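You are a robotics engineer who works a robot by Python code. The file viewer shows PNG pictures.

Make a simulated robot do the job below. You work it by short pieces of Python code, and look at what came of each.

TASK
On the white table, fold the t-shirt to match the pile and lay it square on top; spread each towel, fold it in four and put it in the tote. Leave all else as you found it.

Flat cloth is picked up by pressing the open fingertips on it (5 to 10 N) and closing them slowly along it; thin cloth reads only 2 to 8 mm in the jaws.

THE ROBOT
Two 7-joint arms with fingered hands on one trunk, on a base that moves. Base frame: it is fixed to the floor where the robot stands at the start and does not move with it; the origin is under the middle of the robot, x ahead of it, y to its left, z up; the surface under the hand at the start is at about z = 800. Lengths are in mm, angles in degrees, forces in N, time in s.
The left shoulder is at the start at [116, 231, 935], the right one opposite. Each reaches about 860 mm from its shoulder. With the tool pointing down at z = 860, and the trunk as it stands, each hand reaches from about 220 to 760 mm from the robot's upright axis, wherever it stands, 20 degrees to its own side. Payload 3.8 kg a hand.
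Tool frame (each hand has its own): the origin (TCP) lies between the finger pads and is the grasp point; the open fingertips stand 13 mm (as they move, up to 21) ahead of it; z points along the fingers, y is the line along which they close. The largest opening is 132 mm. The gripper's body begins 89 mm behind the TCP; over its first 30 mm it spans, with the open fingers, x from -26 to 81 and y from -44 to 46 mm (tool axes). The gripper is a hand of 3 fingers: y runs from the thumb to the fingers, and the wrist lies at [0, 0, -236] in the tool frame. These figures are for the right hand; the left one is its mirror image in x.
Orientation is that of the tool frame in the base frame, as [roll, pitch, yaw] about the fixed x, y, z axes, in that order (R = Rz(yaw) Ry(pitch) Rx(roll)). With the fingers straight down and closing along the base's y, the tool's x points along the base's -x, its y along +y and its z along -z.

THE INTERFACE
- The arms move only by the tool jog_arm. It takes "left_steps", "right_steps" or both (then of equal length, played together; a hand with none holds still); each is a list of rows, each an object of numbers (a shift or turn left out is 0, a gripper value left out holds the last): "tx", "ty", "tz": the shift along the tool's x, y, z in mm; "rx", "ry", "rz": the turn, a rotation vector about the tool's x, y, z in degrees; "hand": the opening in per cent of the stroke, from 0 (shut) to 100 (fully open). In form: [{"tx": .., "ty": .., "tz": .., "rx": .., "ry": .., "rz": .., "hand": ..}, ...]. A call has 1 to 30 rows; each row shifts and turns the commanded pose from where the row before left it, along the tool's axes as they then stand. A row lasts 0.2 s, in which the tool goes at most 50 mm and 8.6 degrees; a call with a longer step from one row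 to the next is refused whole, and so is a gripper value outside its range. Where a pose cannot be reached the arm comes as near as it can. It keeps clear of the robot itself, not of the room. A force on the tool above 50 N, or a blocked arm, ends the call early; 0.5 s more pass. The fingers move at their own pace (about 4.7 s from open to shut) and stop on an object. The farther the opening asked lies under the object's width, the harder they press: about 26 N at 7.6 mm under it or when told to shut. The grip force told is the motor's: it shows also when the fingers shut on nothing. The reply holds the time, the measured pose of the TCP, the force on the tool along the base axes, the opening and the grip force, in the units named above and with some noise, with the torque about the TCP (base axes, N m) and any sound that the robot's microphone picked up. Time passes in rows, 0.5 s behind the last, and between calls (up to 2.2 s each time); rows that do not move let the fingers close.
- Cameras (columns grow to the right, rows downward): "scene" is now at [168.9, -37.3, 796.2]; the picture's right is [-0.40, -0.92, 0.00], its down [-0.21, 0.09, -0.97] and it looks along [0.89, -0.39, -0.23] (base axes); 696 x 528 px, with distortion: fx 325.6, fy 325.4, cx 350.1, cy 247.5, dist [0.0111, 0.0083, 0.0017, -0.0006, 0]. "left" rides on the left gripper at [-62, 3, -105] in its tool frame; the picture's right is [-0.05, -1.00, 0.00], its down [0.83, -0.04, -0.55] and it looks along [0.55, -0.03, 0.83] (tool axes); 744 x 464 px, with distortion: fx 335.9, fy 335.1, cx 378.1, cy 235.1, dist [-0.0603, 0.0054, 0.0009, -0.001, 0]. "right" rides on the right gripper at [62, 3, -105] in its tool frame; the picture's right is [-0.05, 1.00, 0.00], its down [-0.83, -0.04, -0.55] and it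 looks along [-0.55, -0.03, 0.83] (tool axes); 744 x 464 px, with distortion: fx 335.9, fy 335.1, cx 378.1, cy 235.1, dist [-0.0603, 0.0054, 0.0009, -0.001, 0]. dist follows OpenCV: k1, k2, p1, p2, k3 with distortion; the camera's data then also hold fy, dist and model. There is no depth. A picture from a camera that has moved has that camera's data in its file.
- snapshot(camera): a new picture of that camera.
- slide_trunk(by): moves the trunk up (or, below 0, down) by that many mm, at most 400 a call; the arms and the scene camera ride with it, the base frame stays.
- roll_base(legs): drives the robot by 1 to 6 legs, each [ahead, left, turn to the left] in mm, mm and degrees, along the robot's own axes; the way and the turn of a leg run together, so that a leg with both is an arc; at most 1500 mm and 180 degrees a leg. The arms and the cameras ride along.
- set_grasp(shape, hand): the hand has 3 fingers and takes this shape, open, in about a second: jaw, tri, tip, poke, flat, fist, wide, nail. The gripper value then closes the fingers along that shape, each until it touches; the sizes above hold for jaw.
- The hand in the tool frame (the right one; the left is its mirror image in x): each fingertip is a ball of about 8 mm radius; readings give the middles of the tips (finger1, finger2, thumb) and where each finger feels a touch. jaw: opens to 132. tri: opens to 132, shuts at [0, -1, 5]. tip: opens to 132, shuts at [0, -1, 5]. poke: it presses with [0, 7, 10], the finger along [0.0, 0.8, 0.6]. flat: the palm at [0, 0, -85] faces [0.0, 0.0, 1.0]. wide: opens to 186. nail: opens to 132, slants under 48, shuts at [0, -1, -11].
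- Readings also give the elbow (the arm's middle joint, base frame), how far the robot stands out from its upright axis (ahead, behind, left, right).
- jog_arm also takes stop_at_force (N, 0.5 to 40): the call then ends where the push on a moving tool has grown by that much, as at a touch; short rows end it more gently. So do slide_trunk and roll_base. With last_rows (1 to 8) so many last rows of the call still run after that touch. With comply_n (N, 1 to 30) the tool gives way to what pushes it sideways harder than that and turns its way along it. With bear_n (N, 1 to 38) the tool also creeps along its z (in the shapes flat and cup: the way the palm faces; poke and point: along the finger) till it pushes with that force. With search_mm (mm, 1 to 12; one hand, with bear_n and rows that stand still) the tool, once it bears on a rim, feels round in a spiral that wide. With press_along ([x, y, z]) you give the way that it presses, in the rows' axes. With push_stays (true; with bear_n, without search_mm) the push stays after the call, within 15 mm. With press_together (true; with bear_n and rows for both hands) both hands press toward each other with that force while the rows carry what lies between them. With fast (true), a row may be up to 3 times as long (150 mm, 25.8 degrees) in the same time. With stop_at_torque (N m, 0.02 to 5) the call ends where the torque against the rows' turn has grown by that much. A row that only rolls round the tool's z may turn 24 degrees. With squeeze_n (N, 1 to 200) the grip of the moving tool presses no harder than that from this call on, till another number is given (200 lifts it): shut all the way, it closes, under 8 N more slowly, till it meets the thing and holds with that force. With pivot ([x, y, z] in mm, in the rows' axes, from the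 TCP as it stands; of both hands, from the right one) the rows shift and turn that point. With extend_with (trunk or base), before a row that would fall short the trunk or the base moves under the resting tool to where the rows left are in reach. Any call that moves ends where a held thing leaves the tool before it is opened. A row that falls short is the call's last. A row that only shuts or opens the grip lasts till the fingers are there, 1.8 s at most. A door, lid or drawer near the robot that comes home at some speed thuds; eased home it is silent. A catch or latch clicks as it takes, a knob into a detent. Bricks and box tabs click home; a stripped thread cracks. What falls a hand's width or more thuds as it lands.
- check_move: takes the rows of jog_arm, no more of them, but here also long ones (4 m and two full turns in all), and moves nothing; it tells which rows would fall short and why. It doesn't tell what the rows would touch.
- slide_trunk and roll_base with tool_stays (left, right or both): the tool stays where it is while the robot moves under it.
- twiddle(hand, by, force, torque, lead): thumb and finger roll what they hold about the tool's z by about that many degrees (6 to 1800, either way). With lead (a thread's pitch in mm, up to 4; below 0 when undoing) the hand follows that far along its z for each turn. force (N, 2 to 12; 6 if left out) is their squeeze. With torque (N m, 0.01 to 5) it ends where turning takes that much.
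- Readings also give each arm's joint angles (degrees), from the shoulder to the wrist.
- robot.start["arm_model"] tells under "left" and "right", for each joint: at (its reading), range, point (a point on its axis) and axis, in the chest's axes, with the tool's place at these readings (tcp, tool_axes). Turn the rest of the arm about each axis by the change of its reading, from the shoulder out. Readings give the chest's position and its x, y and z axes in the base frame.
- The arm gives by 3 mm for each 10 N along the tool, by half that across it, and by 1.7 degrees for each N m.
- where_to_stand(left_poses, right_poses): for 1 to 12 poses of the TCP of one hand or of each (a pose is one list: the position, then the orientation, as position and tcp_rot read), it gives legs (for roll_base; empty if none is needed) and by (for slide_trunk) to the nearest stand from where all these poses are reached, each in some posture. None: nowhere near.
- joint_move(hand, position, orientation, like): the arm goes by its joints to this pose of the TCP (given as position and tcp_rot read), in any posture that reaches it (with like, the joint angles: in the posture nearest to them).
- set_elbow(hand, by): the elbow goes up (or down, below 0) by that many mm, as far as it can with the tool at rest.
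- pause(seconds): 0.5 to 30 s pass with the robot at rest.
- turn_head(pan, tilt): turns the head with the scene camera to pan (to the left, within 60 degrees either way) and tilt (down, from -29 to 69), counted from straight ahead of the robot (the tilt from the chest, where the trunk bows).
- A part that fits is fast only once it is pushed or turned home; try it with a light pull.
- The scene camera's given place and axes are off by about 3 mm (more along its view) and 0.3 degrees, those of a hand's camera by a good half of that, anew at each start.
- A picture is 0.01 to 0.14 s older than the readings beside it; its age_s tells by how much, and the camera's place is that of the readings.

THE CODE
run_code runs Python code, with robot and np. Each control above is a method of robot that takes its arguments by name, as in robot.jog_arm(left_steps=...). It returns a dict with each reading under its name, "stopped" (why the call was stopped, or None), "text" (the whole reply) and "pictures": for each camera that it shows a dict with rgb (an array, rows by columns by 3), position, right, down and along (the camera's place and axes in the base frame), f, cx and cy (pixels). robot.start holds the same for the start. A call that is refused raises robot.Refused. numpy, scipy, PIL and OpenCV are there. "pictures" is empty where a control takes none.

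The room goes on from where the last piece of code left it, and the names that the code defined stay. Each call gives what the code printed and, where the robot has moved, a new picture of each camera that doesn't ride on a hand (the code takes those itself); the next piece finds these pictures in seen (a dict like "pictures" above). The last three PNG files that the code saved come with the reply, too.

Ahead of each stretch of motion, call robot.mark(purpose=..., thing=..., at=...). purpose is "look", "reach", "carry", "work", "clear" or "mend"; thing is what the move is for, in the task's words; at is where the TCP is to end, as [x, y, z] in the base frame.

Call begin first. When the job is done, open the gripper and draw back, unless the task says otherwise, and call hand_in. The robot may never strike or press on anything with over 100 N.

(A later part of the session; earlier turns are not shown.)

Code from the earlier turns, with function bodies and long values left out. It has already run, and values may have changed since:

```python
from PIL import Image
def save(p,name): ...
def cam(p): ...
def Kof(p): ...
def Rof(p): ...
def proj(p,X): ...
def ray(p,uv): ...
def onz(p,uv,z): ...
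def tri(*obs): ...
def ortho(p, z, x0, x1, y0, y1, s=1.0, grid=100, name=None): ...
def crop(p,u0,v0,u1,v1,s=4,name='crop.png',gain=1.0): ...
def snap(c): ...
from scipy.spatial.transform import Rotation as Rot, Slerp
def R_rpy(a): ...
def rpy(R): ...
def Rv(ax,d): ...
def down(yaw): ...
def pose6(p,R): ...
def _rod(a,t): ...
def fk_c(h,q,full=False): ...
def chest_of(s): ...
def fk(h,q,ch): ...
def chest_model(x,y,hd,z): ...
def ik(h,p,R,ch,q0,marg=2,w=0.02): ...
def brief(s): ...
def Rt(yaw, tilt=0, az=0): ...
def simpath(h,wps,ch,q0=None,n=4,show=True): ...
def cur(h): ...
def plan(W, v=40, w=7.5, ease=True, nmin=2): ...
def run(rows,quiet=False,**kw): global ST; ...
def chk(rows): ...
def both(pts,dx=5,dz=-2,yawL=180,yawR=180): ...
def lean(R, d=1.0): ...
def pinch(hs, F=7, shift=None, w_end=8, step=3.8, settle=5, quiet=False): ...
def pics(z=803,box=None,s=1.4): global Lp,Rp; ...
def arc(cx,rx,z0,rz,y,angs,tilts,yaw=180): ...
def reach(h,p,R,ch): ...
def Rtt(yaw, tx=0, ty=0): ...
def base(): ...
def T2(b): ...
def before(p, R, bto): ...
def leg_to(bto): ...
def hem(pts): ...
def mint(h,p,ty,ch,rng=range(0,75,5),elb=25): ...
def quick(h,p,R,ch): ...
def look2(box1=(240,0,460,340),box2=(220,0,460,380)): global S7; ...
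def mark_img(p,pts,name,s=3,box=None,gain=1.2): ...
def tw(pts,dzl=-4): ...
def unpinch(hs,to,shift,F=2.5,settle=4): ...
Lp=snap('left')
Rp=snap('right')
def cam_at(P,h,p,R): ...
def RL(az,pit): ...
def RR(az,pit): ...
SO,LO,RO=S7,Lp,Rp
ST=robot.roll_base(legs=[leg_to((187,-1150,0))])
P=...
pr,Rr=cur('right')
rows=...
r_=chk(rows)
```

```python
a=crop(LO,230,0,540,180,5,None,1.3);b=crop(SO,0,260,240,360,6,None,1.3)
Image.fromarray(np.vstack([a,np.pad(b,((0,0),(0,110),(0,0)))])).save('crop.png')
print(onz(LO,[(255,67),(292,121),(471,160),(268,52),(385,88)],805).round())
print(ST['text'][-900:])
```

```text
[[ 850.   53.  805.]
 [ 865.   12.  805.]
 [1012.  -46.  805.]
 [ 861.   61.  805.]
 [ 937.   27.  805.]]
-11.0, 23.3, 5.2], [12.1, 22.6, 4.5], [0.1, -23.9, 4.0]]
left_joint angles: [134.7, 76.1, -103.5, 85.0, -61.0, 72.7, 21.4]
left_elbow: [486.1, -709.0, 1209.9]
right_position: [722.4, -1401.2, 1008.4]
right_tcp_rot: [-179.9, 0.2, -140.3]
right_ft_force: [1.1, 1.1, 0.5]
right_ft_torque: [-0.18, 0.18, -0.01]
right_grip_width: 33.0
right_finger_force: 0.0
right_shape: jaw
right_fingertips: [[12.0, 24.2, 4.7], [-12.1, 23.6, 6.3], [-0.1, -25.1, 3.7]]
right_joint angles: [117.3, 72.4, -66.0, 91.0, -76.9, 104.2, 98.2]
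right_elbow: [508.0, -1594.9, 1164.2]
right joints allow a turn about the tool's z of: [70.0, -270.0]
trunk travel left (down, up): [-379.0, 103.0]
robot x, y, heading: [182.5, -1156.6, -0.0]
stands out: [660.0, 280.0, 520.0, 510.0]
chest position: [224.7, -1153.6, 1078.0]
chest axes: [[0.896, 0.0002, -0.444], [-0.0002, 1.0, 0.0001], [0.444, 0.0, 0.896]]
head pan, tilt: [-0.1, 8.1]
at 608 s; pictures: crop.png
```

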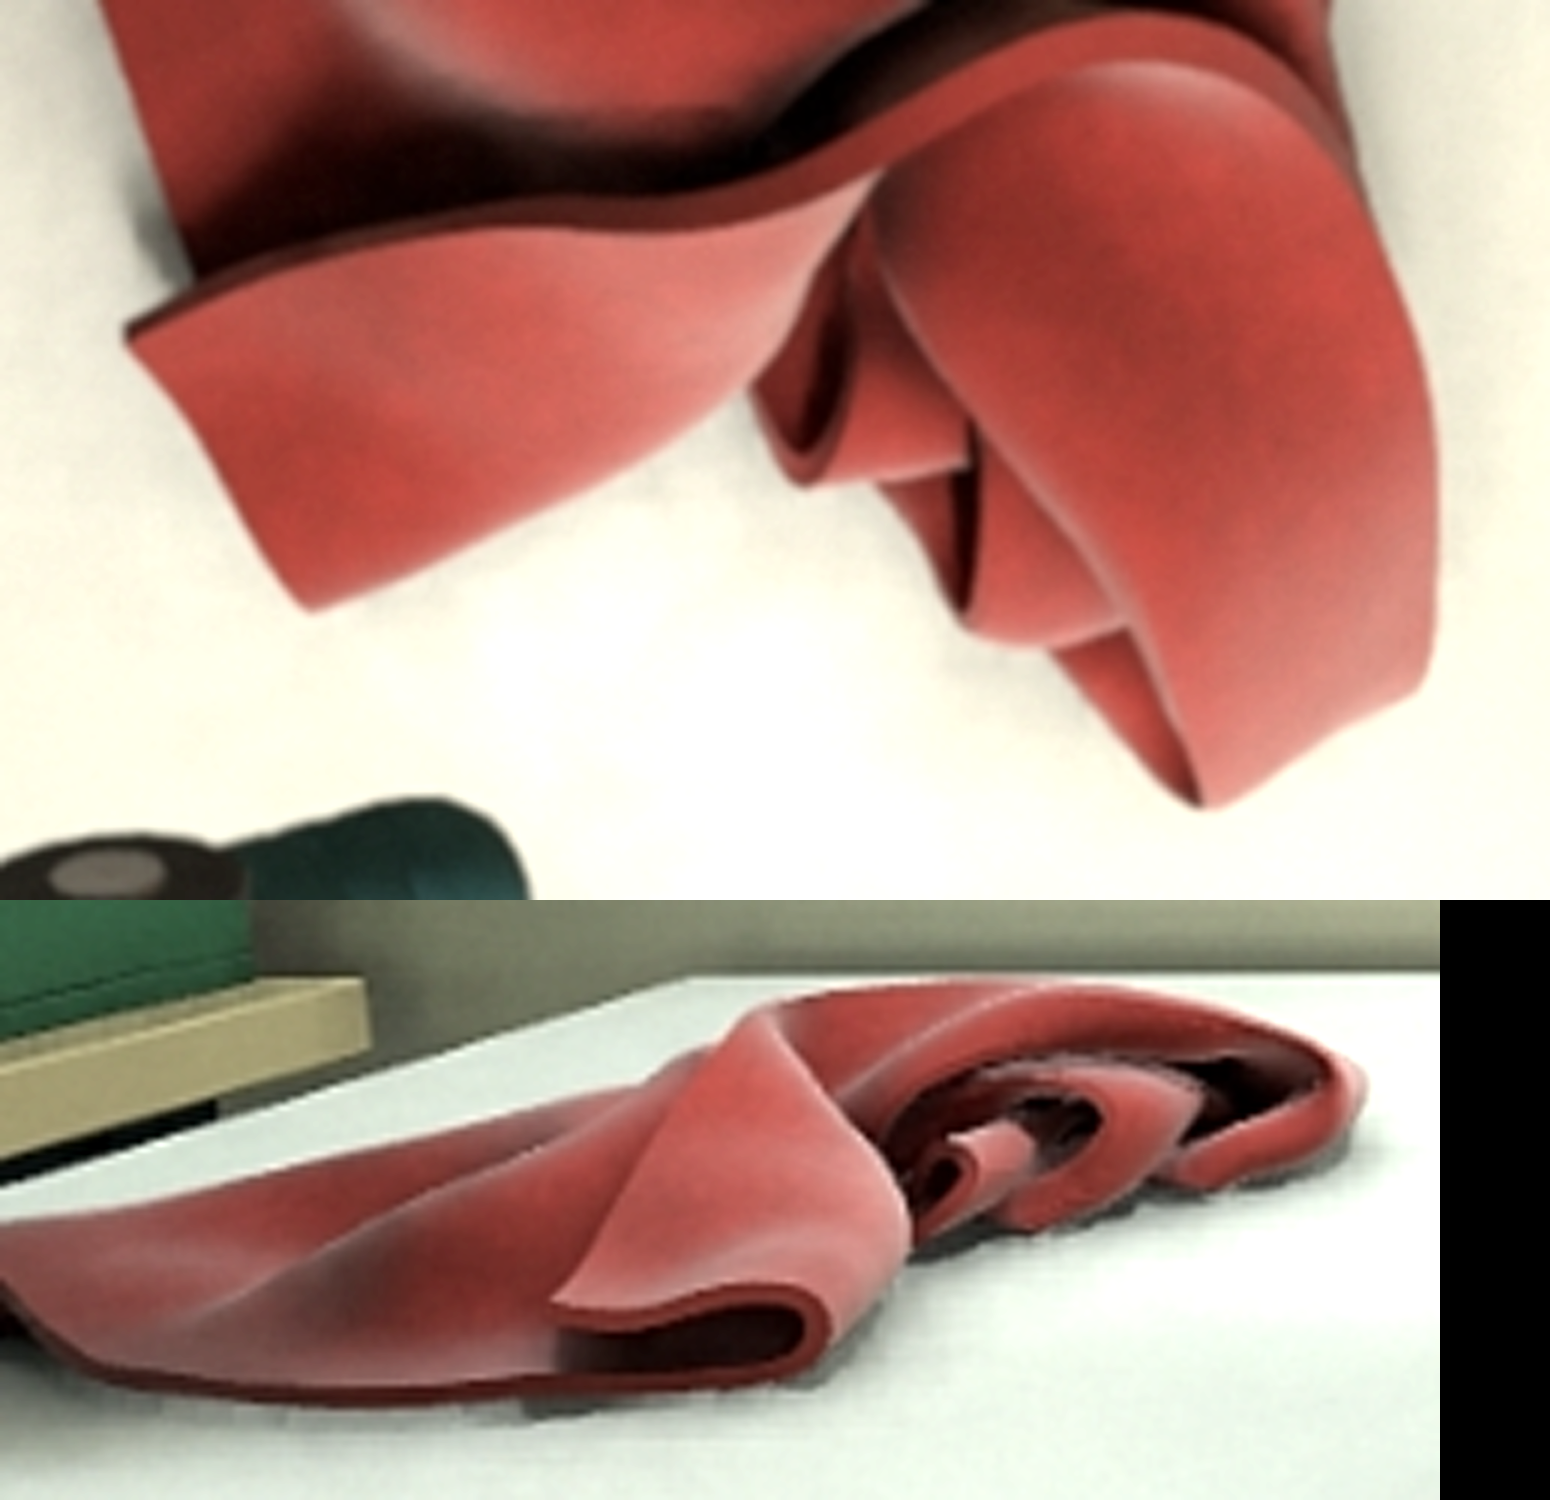

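```python
robot.mark(purpose='reach',thing='red towel',at=[845,150,970])
ST=robot.roll_base(legs=[leg_to((255,-110,0))]);brief(ST)
pics(815,(780,1120,-80,280),2.4);S7=snap('scene')
```

```text
t=617.5 stopped=None base=[262.7, -105.7, -0.4] chest=[304.1, -106.3, 1078.4] bow=26.3
 left: p=[863.8, 144.0, 970.8] rot=[-170.2, -10.6, -101.7] F=[-0.1, -0.7, -0.1] w=29.3 gf=0.1 q=[134.7, 76.1, -103.5, 85.0, -61.0, 72.7, 21.4]
 right: p=[799.2, -359.0, 1008.3] rot=[180.0, 0.2, -141.0] F=[0.9, 1.1, 0.5] w=33.0 gf=0.0 q=[117.3, 72.4, -66.0, 90.9, -76.8, 104.2, 98.3]
at 618 s; pictures: scene, hands.png, oL.png, oR.png
```

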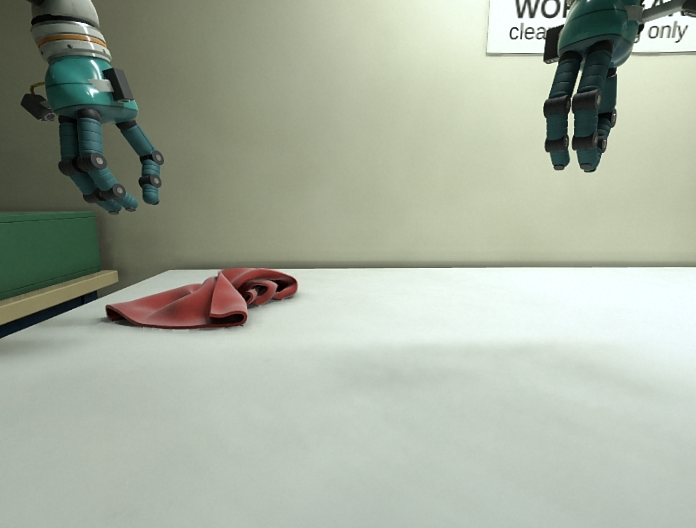

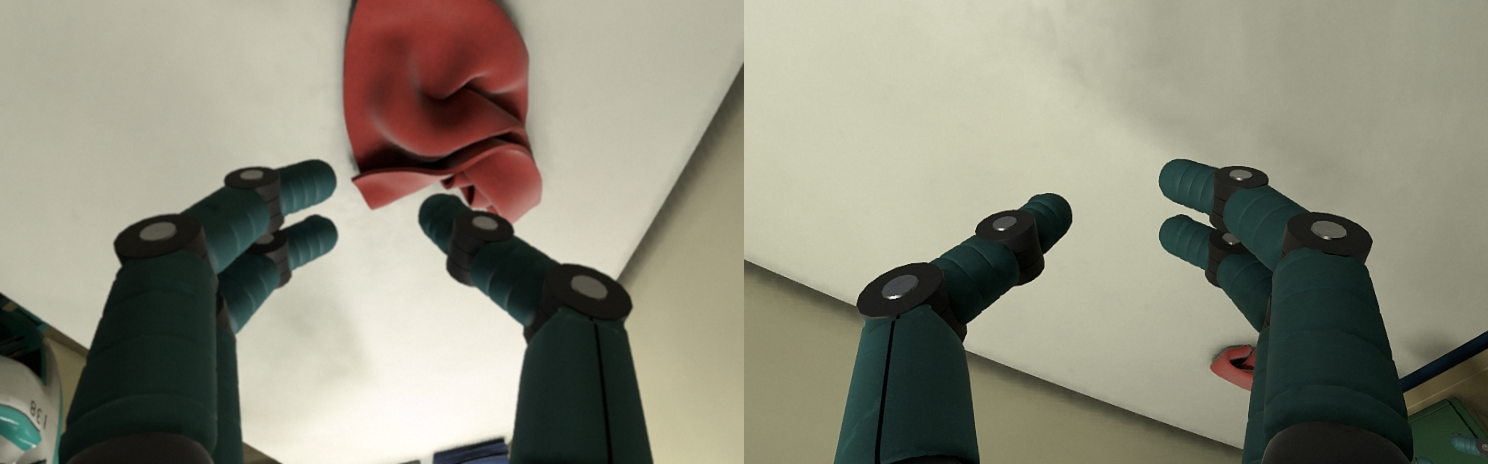

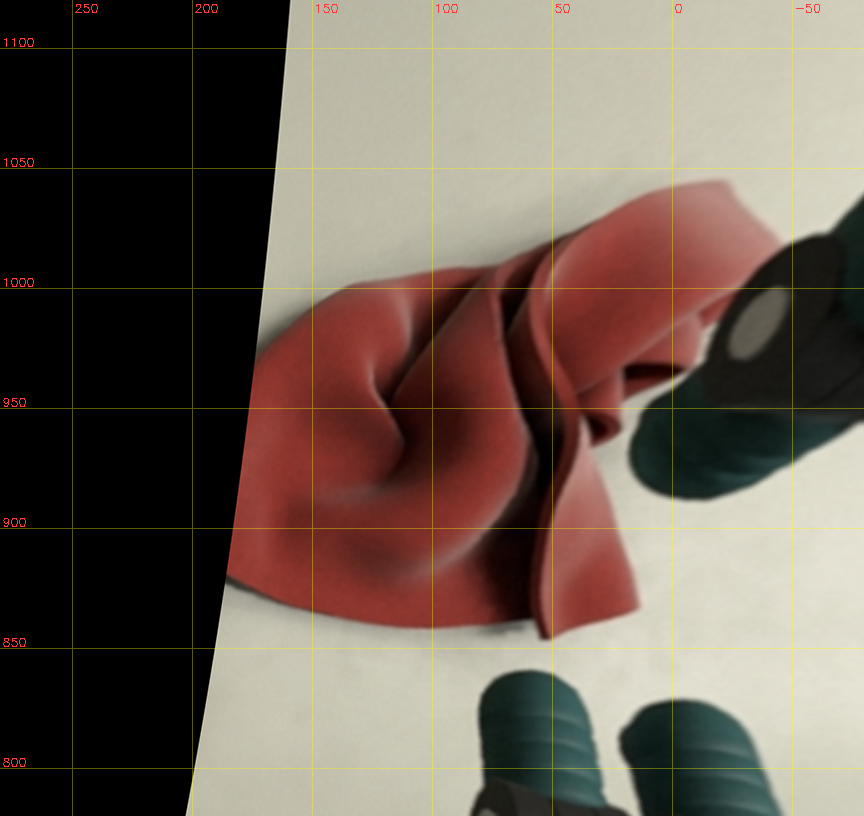

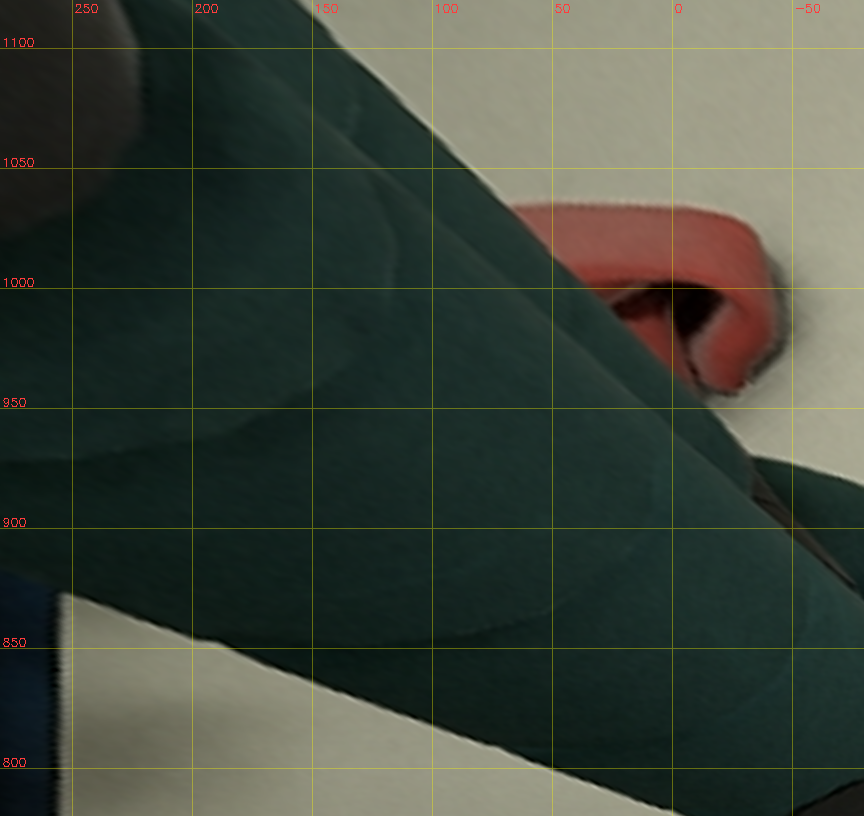

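```python
SR,LR=S7,Lp
a=crop(S7,160,255,310,340,10,None,1.4);b=crop(Lp,330,110,480,220,10,None,1.4)
Image.fromarray(np.vstack([a,b])).save('crop.png')
print(tri((S7,(210.5,314.5)),(Lp,(352.5,179))))
for uv in [(365,173.5),(380,171),(400,171.5),(420,173),(440,172),(460,163)]:
    best=min((tri((S7,s_),(Lp,uv)) for s_ in [tuple(np.array(a_)*(1-t)+np.array(b_)*t) for a_,b_ in [((210.5,314),(213,295)),((213,295),(217,280)),((217,280),(221,271))] for t in np.linspace(0,1,25)]),key=lambda r:sum(r[1]))
    print(uv,best[0].round(1),np.round(best[1],1))
print(tri((S7,(246.5,318)),(Lp,(372,209))))
print(onz(Lp,[(358,170),(350,140),(344,100)],804).round())
```

```text
(array([854.1,  63.2, 826.6]), [1.4868745484939783, 2.0343536160427904])
(365, 173.5) [865.9  68.  831.6] [0. 0.]
(380, 171) [877.9  71.5 837.4] [0.1 0.2]
(400, 171.5) [892.4  74.1 846.9] [0.1 0.1]
(420, 173) [906.   75.8 855.8] [0.1 0.1]
(440, 172) [919.9  77.4 861.1] [0.1 0.1]
(460, 163) [935.1  81.8 861. ] [0.  0.1]
(array([865.6,  20.8, 818.4]), [2.384480631734447, 3.0801634258944675])
[[861.  54. 804.]
 [859.  85. 804.]
 [861. 120. 804.]]
at 618 s; pictures: crop.png
```

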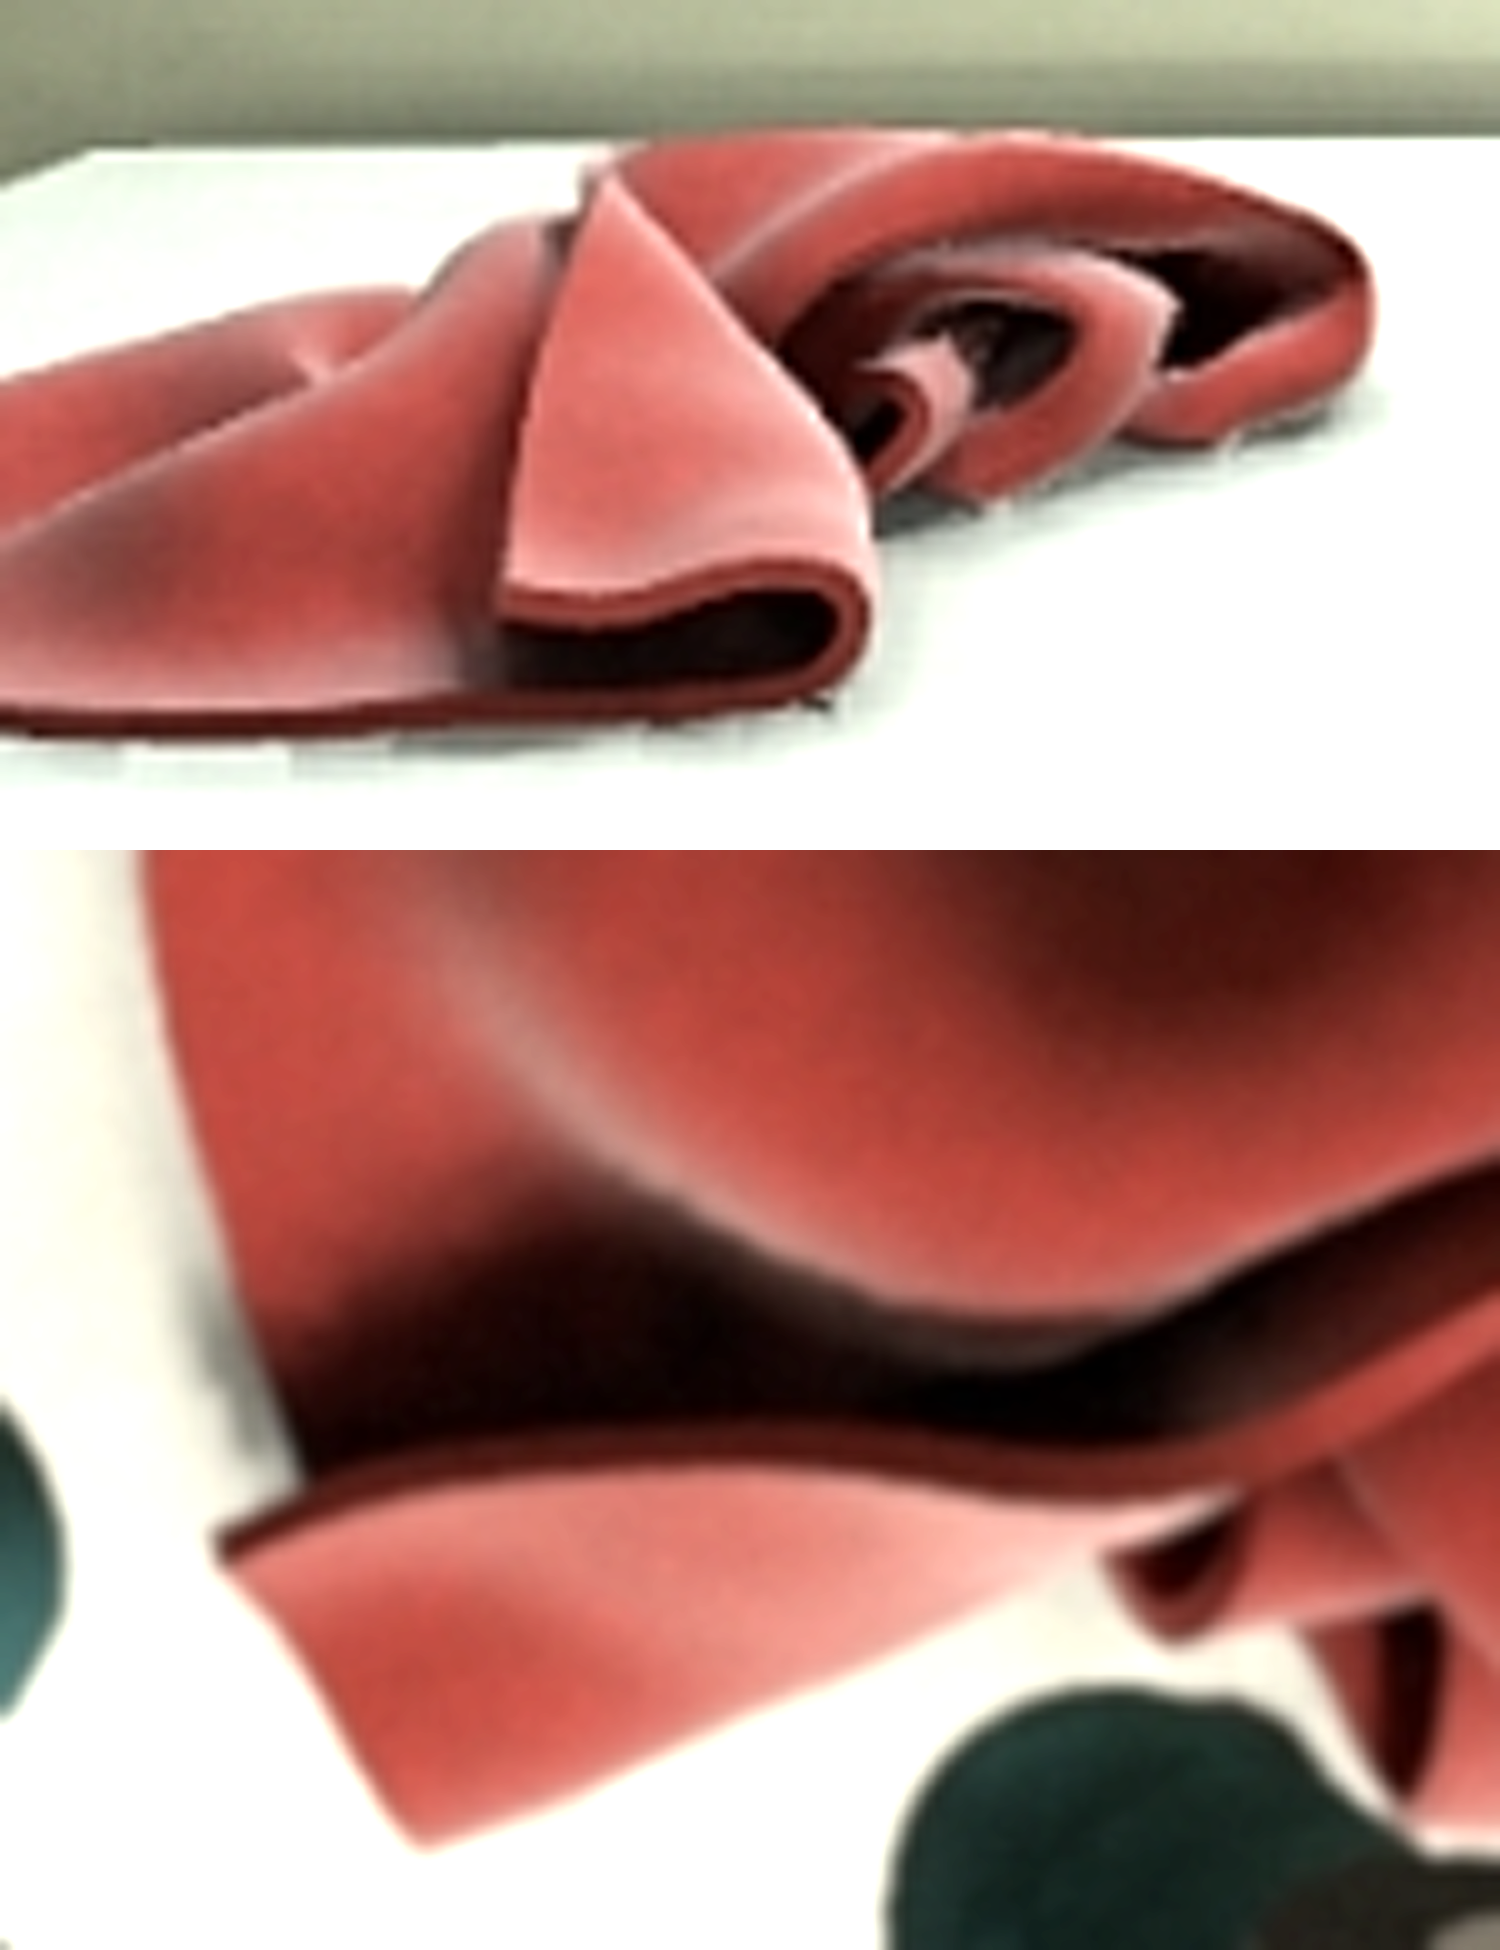

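```python
e_=np.array([.87,.29,.40]);e_/=np.linalg.norm(e_);p_=np.array([.33,-.94,0]);p_-=e_*(p_@e_);p_/=np.linalg.norm(p_);n_=np.cross(p_,e_)
b=np.radians(36);z_=np.cos(b)*p_-np.sin(b)*n_;y_=np.cos(b)*n_+np.sin(b)*p_
Rg=np.c_[np.cross(y_,z_),y_,z_];print(Rg.round(2),n_)
C=np.array([854,63,822.]);TH=C+21*e_+16*p_-10.5*n_
G=TH-Rg@np.array([0,-21,4.5]);print(TH,G)
pl,Rl=cur('left')
Sl=Slerp([0,1],Rot.from_matrix([Rl,Rg]))
robot.mark(purpose='reach',thing='red towel',at=G.round().tolist())
rows=plan({'left':[((850,120,925),Sl(.6).as_matrix(),18),(G-p_*48+[0,0,22],Rg,None),(G-p_*38+[0,0,4],Rg,None)]},v=30,w=8)
r_=chk(rows)
if 'every row' in r_['text']:
    run(rows)
    pics();S7=snap('scene')
    a=crop(S7,130,240,300,345,6,None,1.4);b=crop(Lp,270,80,480,290,3,None,1.3)
    Image.fromarray(np.hstack([a,b])).save('crop.png')
    print(proj(Lp,[C,C+21*e_]))
```

```text
[[ 0.9 -0.1  0.5]
 [ 0.3 -0.7 -0.7]
 [ 0.4  0.7 -0.5]] [-0.4 -0.1  0.9]
[881.3  55.3 820.7] [876.7  44.5 838.6]
16 rows: every row is in reach
left fingertips at the last pose, as now bent (base frame): [[854.0, 58.0, 852.0], [875.0, 65.0, 862.0], [869.0, 94.0, 823.0]]
t=621.2 stopped=None base=[262.7, -105.6, -0.4] chest=[304.5, -105.8, 1078.2] bow=26.4
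 left: p=[865.3, 81.3, 841.8] rot=[126.4, -23.6, 18.3] F=[-0.5, -0.9, -0.2] w=24.0 gf=0.0 q=[103.4, 84.7, -100.1, 103.7, -15.0, 12.4, 71.7]
 right: p=[799.3, -358.5, 1008.3] rot=[180.0, 0.2, -141.0] F=[0.9, 1.3, 0.5] w=33.0 gf=0.0 q=[117.3, 72.4, -66.0, 90.9, -76.8, 104.3, 98.3]
left joints allow a turn about the tool's z of: [290.0, -170.0]
[[381.5 138.3]
 [378.6 189.2]]
at 621 s; pictures: scene, hands.png, crop.png
```

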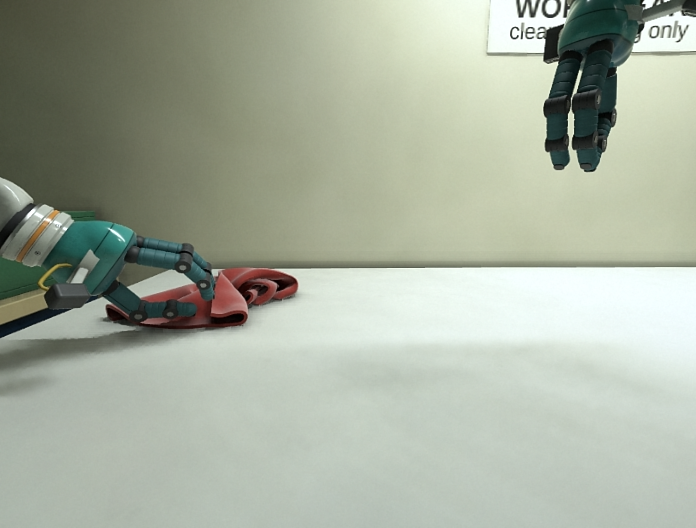

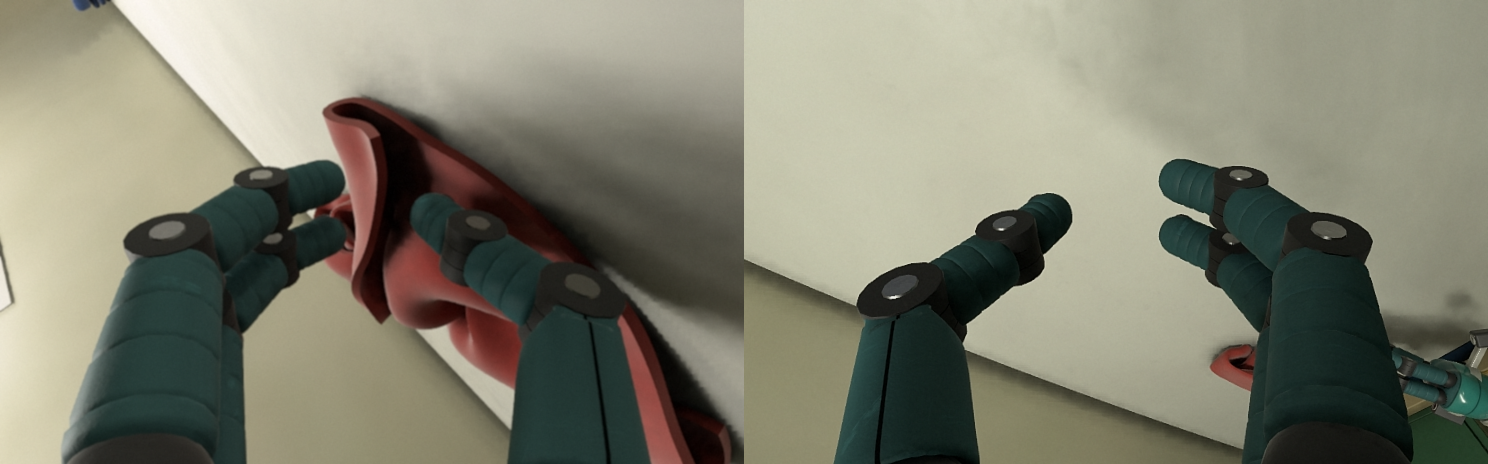

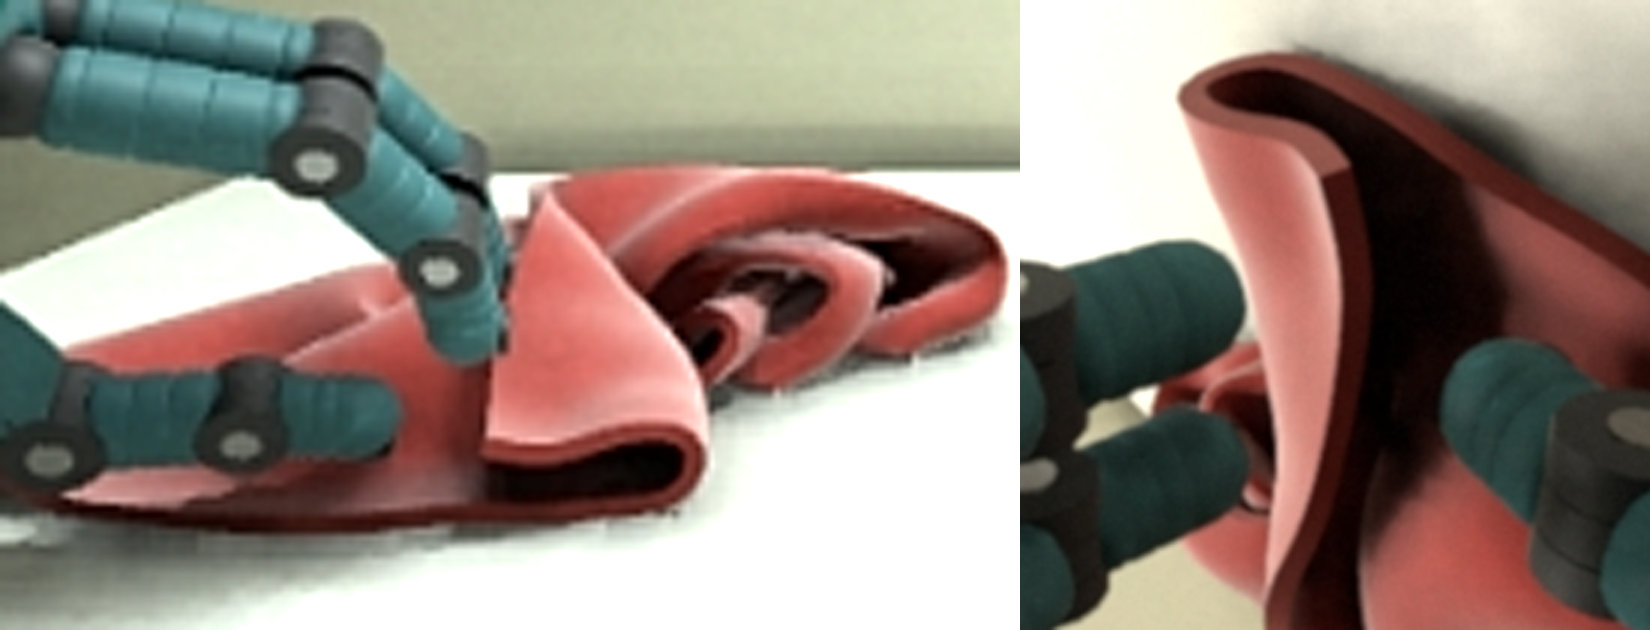

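```python
pl,Rl=cur('left')
d=Rl.T@(G+[0,0,0.5]-pl);print(d)
rows=[dict(zip(('tx','ty','tz'),map(float,d*f))) for f in (.2,.35,.3,.15)]+[{'hand':13,'ty':-2.5},{'hand':8,'ty':-2.5},{'hand':0,'ty':-2.5},{},{},{}]
run({'left':rows})
pics();S7=snap('scene')
a=crop(S7,130,240,300,345,6,None,1.4);b=crop(Lp,270,80,480,290,3,None,1.3)
Image.fromarray(np.hstack([a,b])).save('crop.png')
```

```text
[-1.8 21.1 32.3]
t=623.6 stopped=None base=[262.7, -105.6, -0.4] chest=[304.4, -105.8, 1078.2] bow=26.4
 left: p=[877.3, 48.9, 834.7] rot=[126.4, -23.6, 18.2] F=[-0.6, -0.8, -0.1] w=0.0 gf=7.2 q=[105.7, 79.3, -102.3, 102.2, -15.4, 8.8, 73.9]
 right: p=[799.3, -358.5, 1008.3] rot=[180.0, 0.2, -141.0] F=[0.9, 1.6, 0.7] w=33.0 gf=0.0 q=[117.3, 72.4, -66.0, 90.9, -76.8, 104.2, 98.3]
left joints allow a turn about the tool's z of: [300.0, -170.0]
at 624 s; pictures: scene, hands.png, crop.png
```

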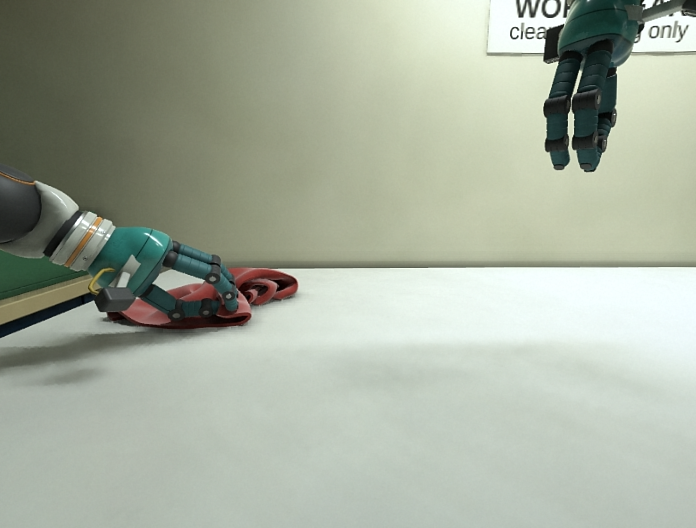

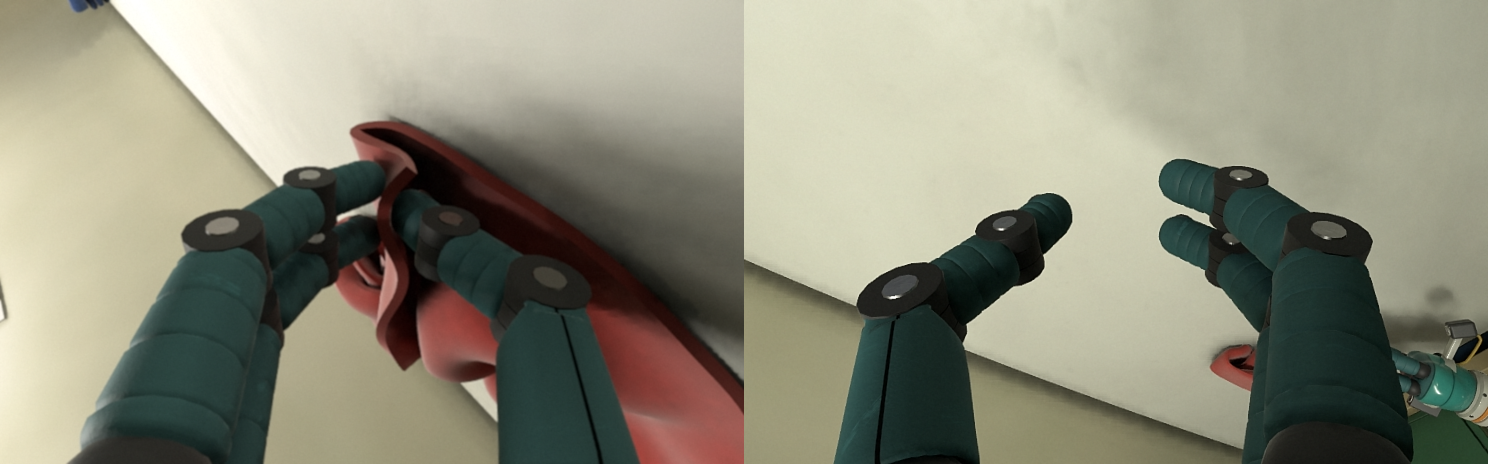

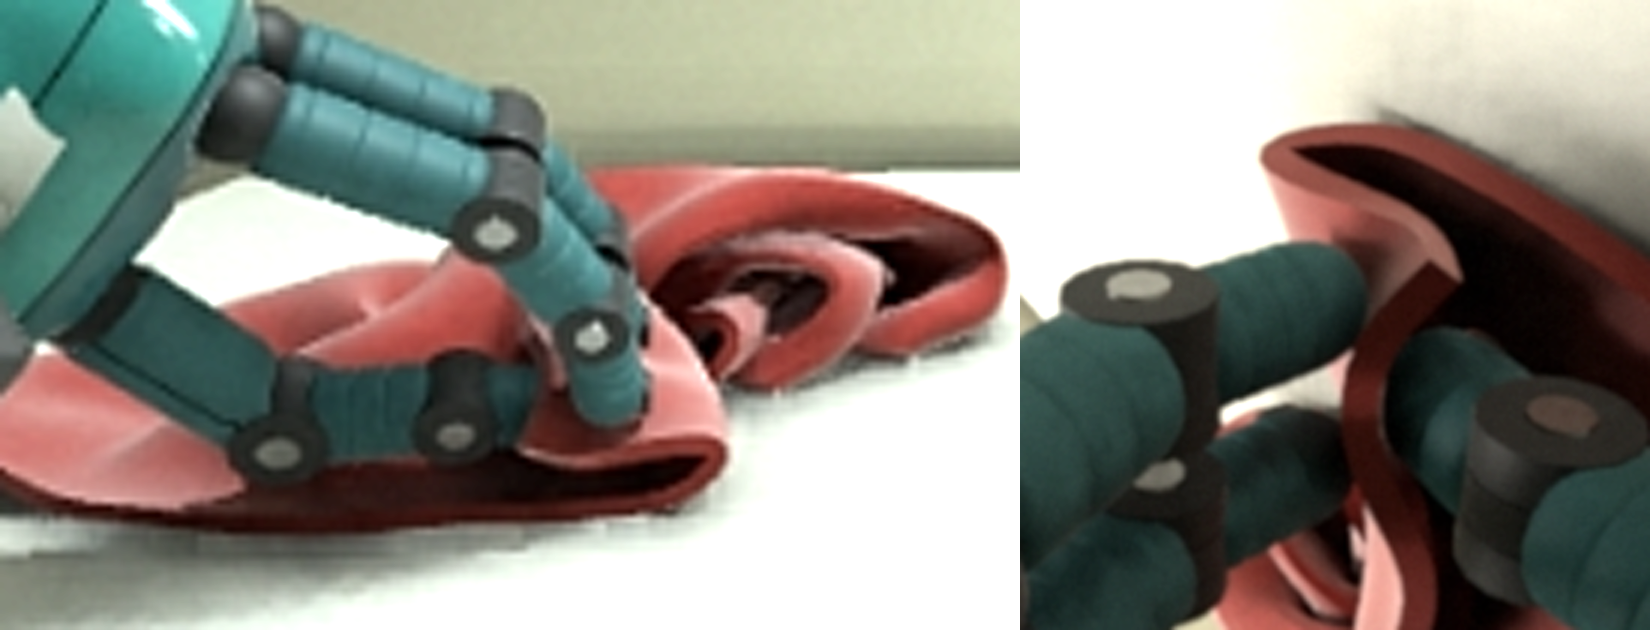

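```python
pl,Rl=cur('left');pr,Rr=cur('right')
Rf=Rtt(262,14,-4);Sl=Slerp([0,1],Rot.from_matrix([Rl,Rf]))
Rw=RR(65,72);Sr=Slerp([0,1],Rot.from_matrix([Rr,Rw]))
robot.mark(purpose='work',thing='red towel',at=[900,-50,1185])
W={'left':[(pl+[0,-2,40],Rl,None),((890,35,980),Sl(.5).as_matrix(),None),((900,5,1110),Sl(.9).as_matrix(),None),((900,-50,1185),Rf,None)],
   'right':[(pr+[0,3,0],Sr(.05).as_matrix(),18),(pr+[-3,30,-10],Sr(.4).as_matrix(),None),((792,-280,985),Sr(.78).as_matrix(),None),((790,-240,980),Rw,None)]}
rows=plan(W,v=27,w=7)
rows={h:[{}]+r for h,r in rows.items()}
r_=chk(rows)
if 'every row' in r_['text']:
    run(rows)
    ST=robot.pause(seconds=1)
    pics();S7=snap('scene')
    a=crop(S7,230,0,400,330,4,None,1.4);b=crop(Lp,270,0,480,330,4,None,1.3)
    Image.fromarray(np.hstack([a,b])).save('crop.png')
```

```text
16 rows: every row is in reach
left fingertips at the last pose, as now bent (base frame): [[890.0, -54.0, 1176.0], [913.0, -56.0, 1181.0], [904.0, -37.0, 1178.0]]
right fingertips at the last pose, as now bent (base frame): [[769.0, -229.0, 967.0], [772.0, -222.0, 990.0], [814.0, -247.0, 979.0]]
t=627.4 stopped=None base=[262.7, -105.5, -0.4] chest=[304.4, -105.8, 1078.1] bow=26.4
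 left: p=[900.1, -49.2, 1184.5] rot=[177.6, -14.3, -6.8] F=[-0.4, -0.4, -0.7] w=0.0 gf=26.0 q=[156.8, 33.8, -113.5, 37.1, -47.3, 93.8, 115.1]
 right: p=[790.5, -240.2, 980.6] rot=[-179.7, 72.1, -115.0] F=[1.2, 2.2, 2.7] w=22.6 gf=0.1 q=[65.8, 89.0, -40.9, 119.0, -41.9, 21.9, 37.3]
left joints allow a turn about the tool's z of: [290.0, -60.0] | right joints allow a turn about the tool's z of: [220.0, -230.0]
at 631 s; pictures: scene, hands.png, crop.png
```

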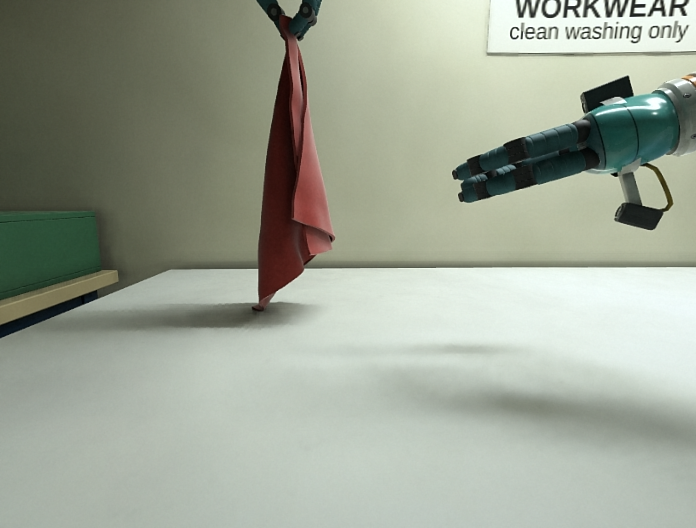

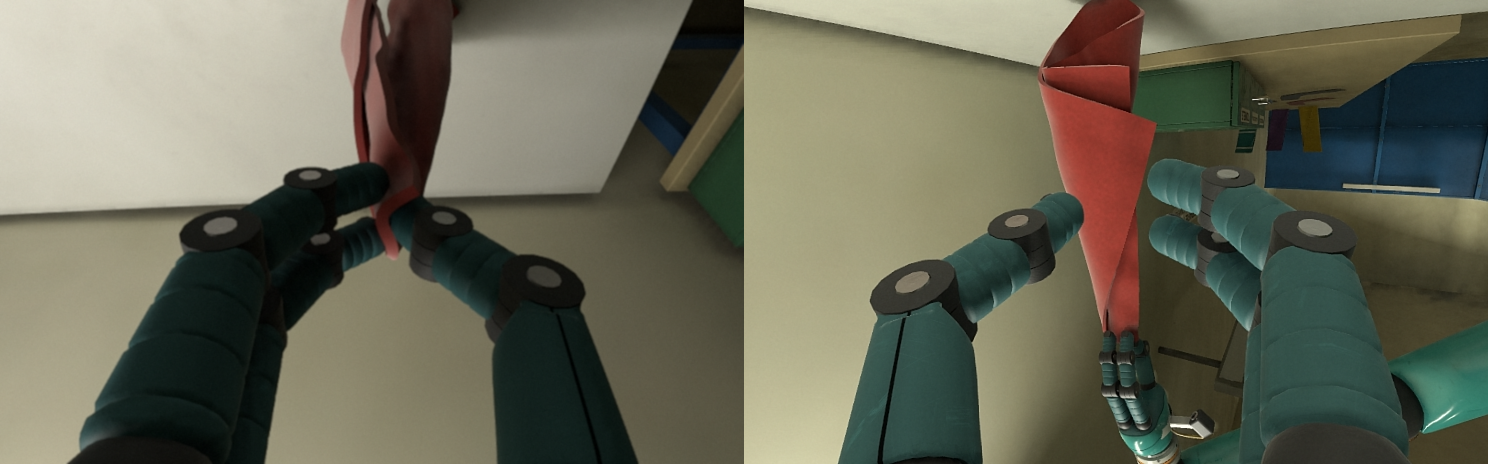

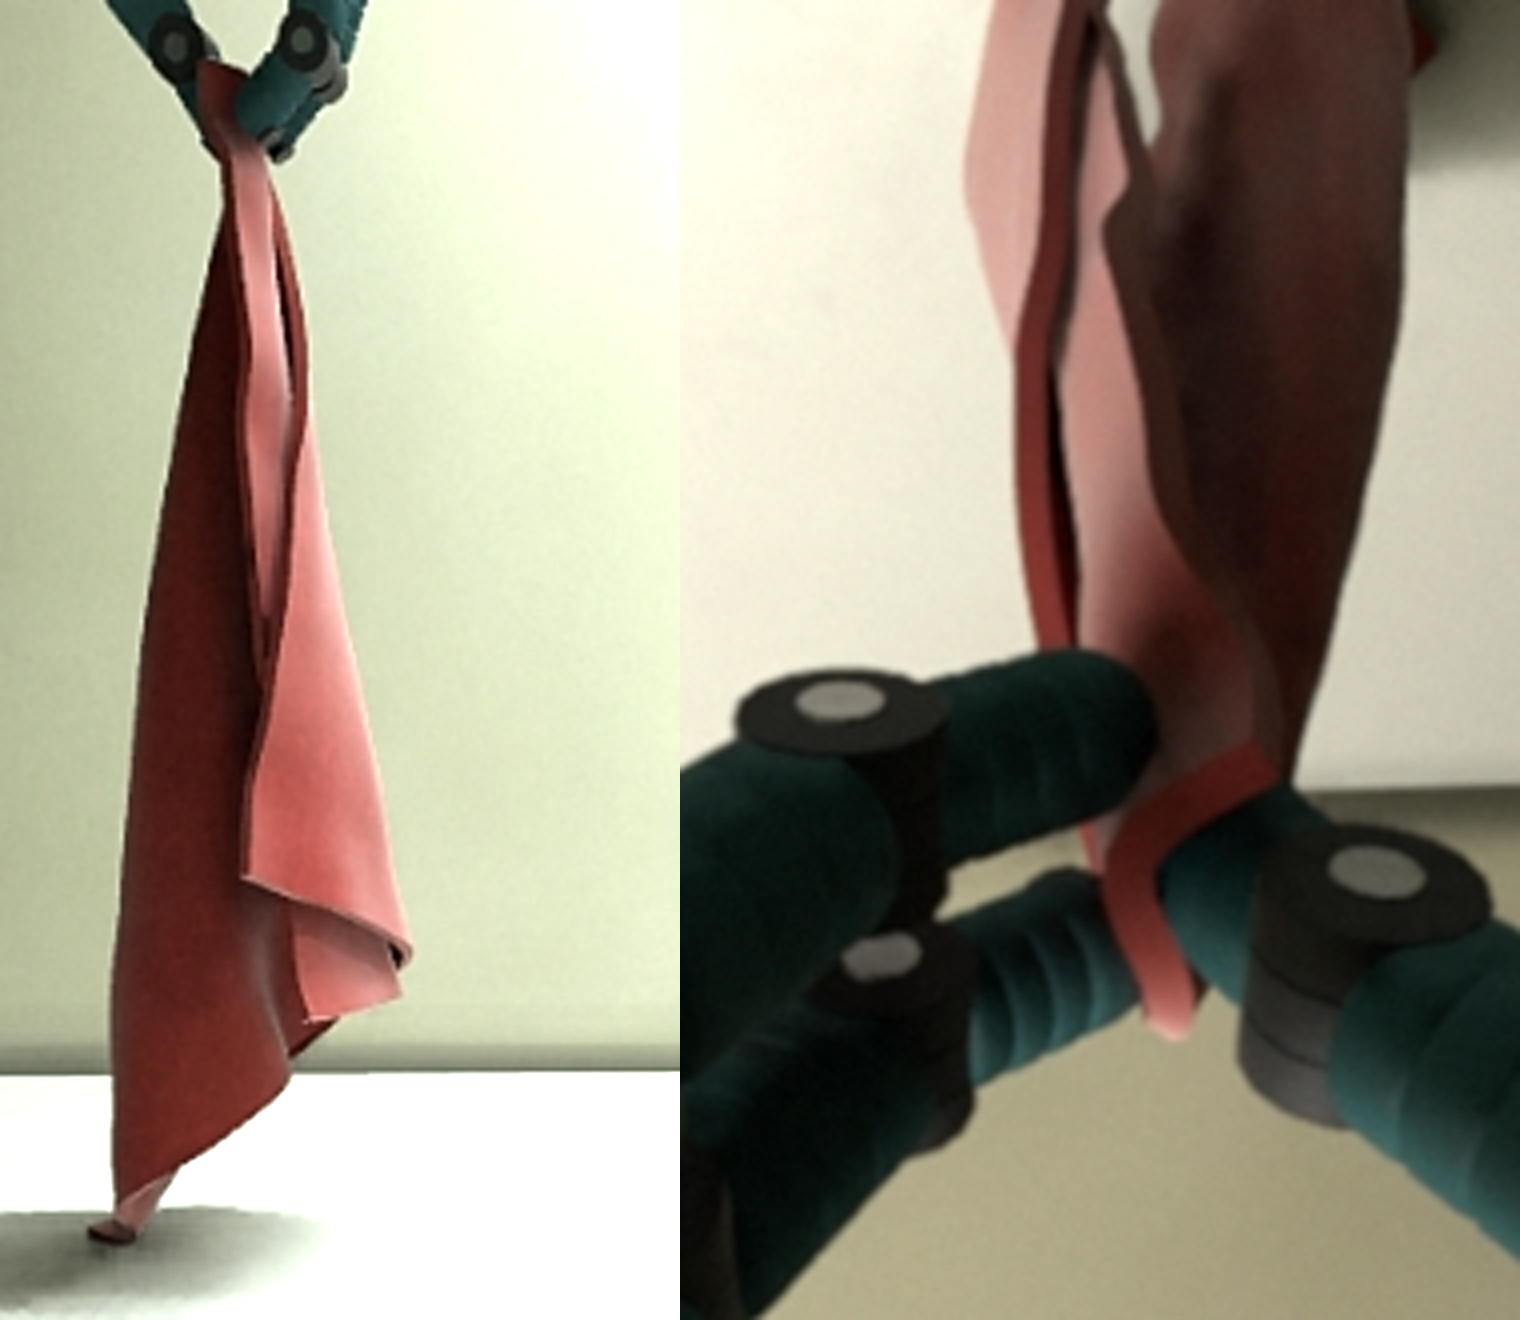

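```python
A,e=tri((S7,(291.5,219)),(Rp,(413,122)));print('A',A.round(1),e)
F_,e=tri((S7,(333,238)),(Rp,(296,80)));print('fold',F_.round(1),e)
B_,e=tri((S7,(307,255)),(Rp,(386,66)));print('inner corner',B_.round(1),e)
print('near fold',tri((S7,(259,300)),(Rp,(400,13))))
print('edge',tri((S7,(293,190)),(Rp,(405,165))))
print('mid',min((tri((S7,s_),(Rp,(370,109))) for s_ in [(u,219+(u-291.5)*.35) for u in np.arange(292,325,.5)]),key=lambda r:sum(r[1])))
crop(Rp,270,0,450,340,4,'crop.png',1.0);
```

```text
A [849.  -41.3 942.6] [3.2943465780971333, 4.466953095433293]
fold [941.1 -88.5 905.1] [5.213323831268244, 9.455201789327079]
inner corner [866.8 -57.5 895. ] [3.3302009238905432, 5.341594126673431]
near fold (array([879.1,   9.3, 831.7]), [3.19591944234056, 4.801830497559118])
edge (array([857.6, -42.4, 979.6]), [1.5808279111800572, 2.003933075183753])
mid (array([873.1, -79.5, 928.9]), [1.1194639570343243, 1.7921379612845254])
at 631 s; pictures: crop.png
```

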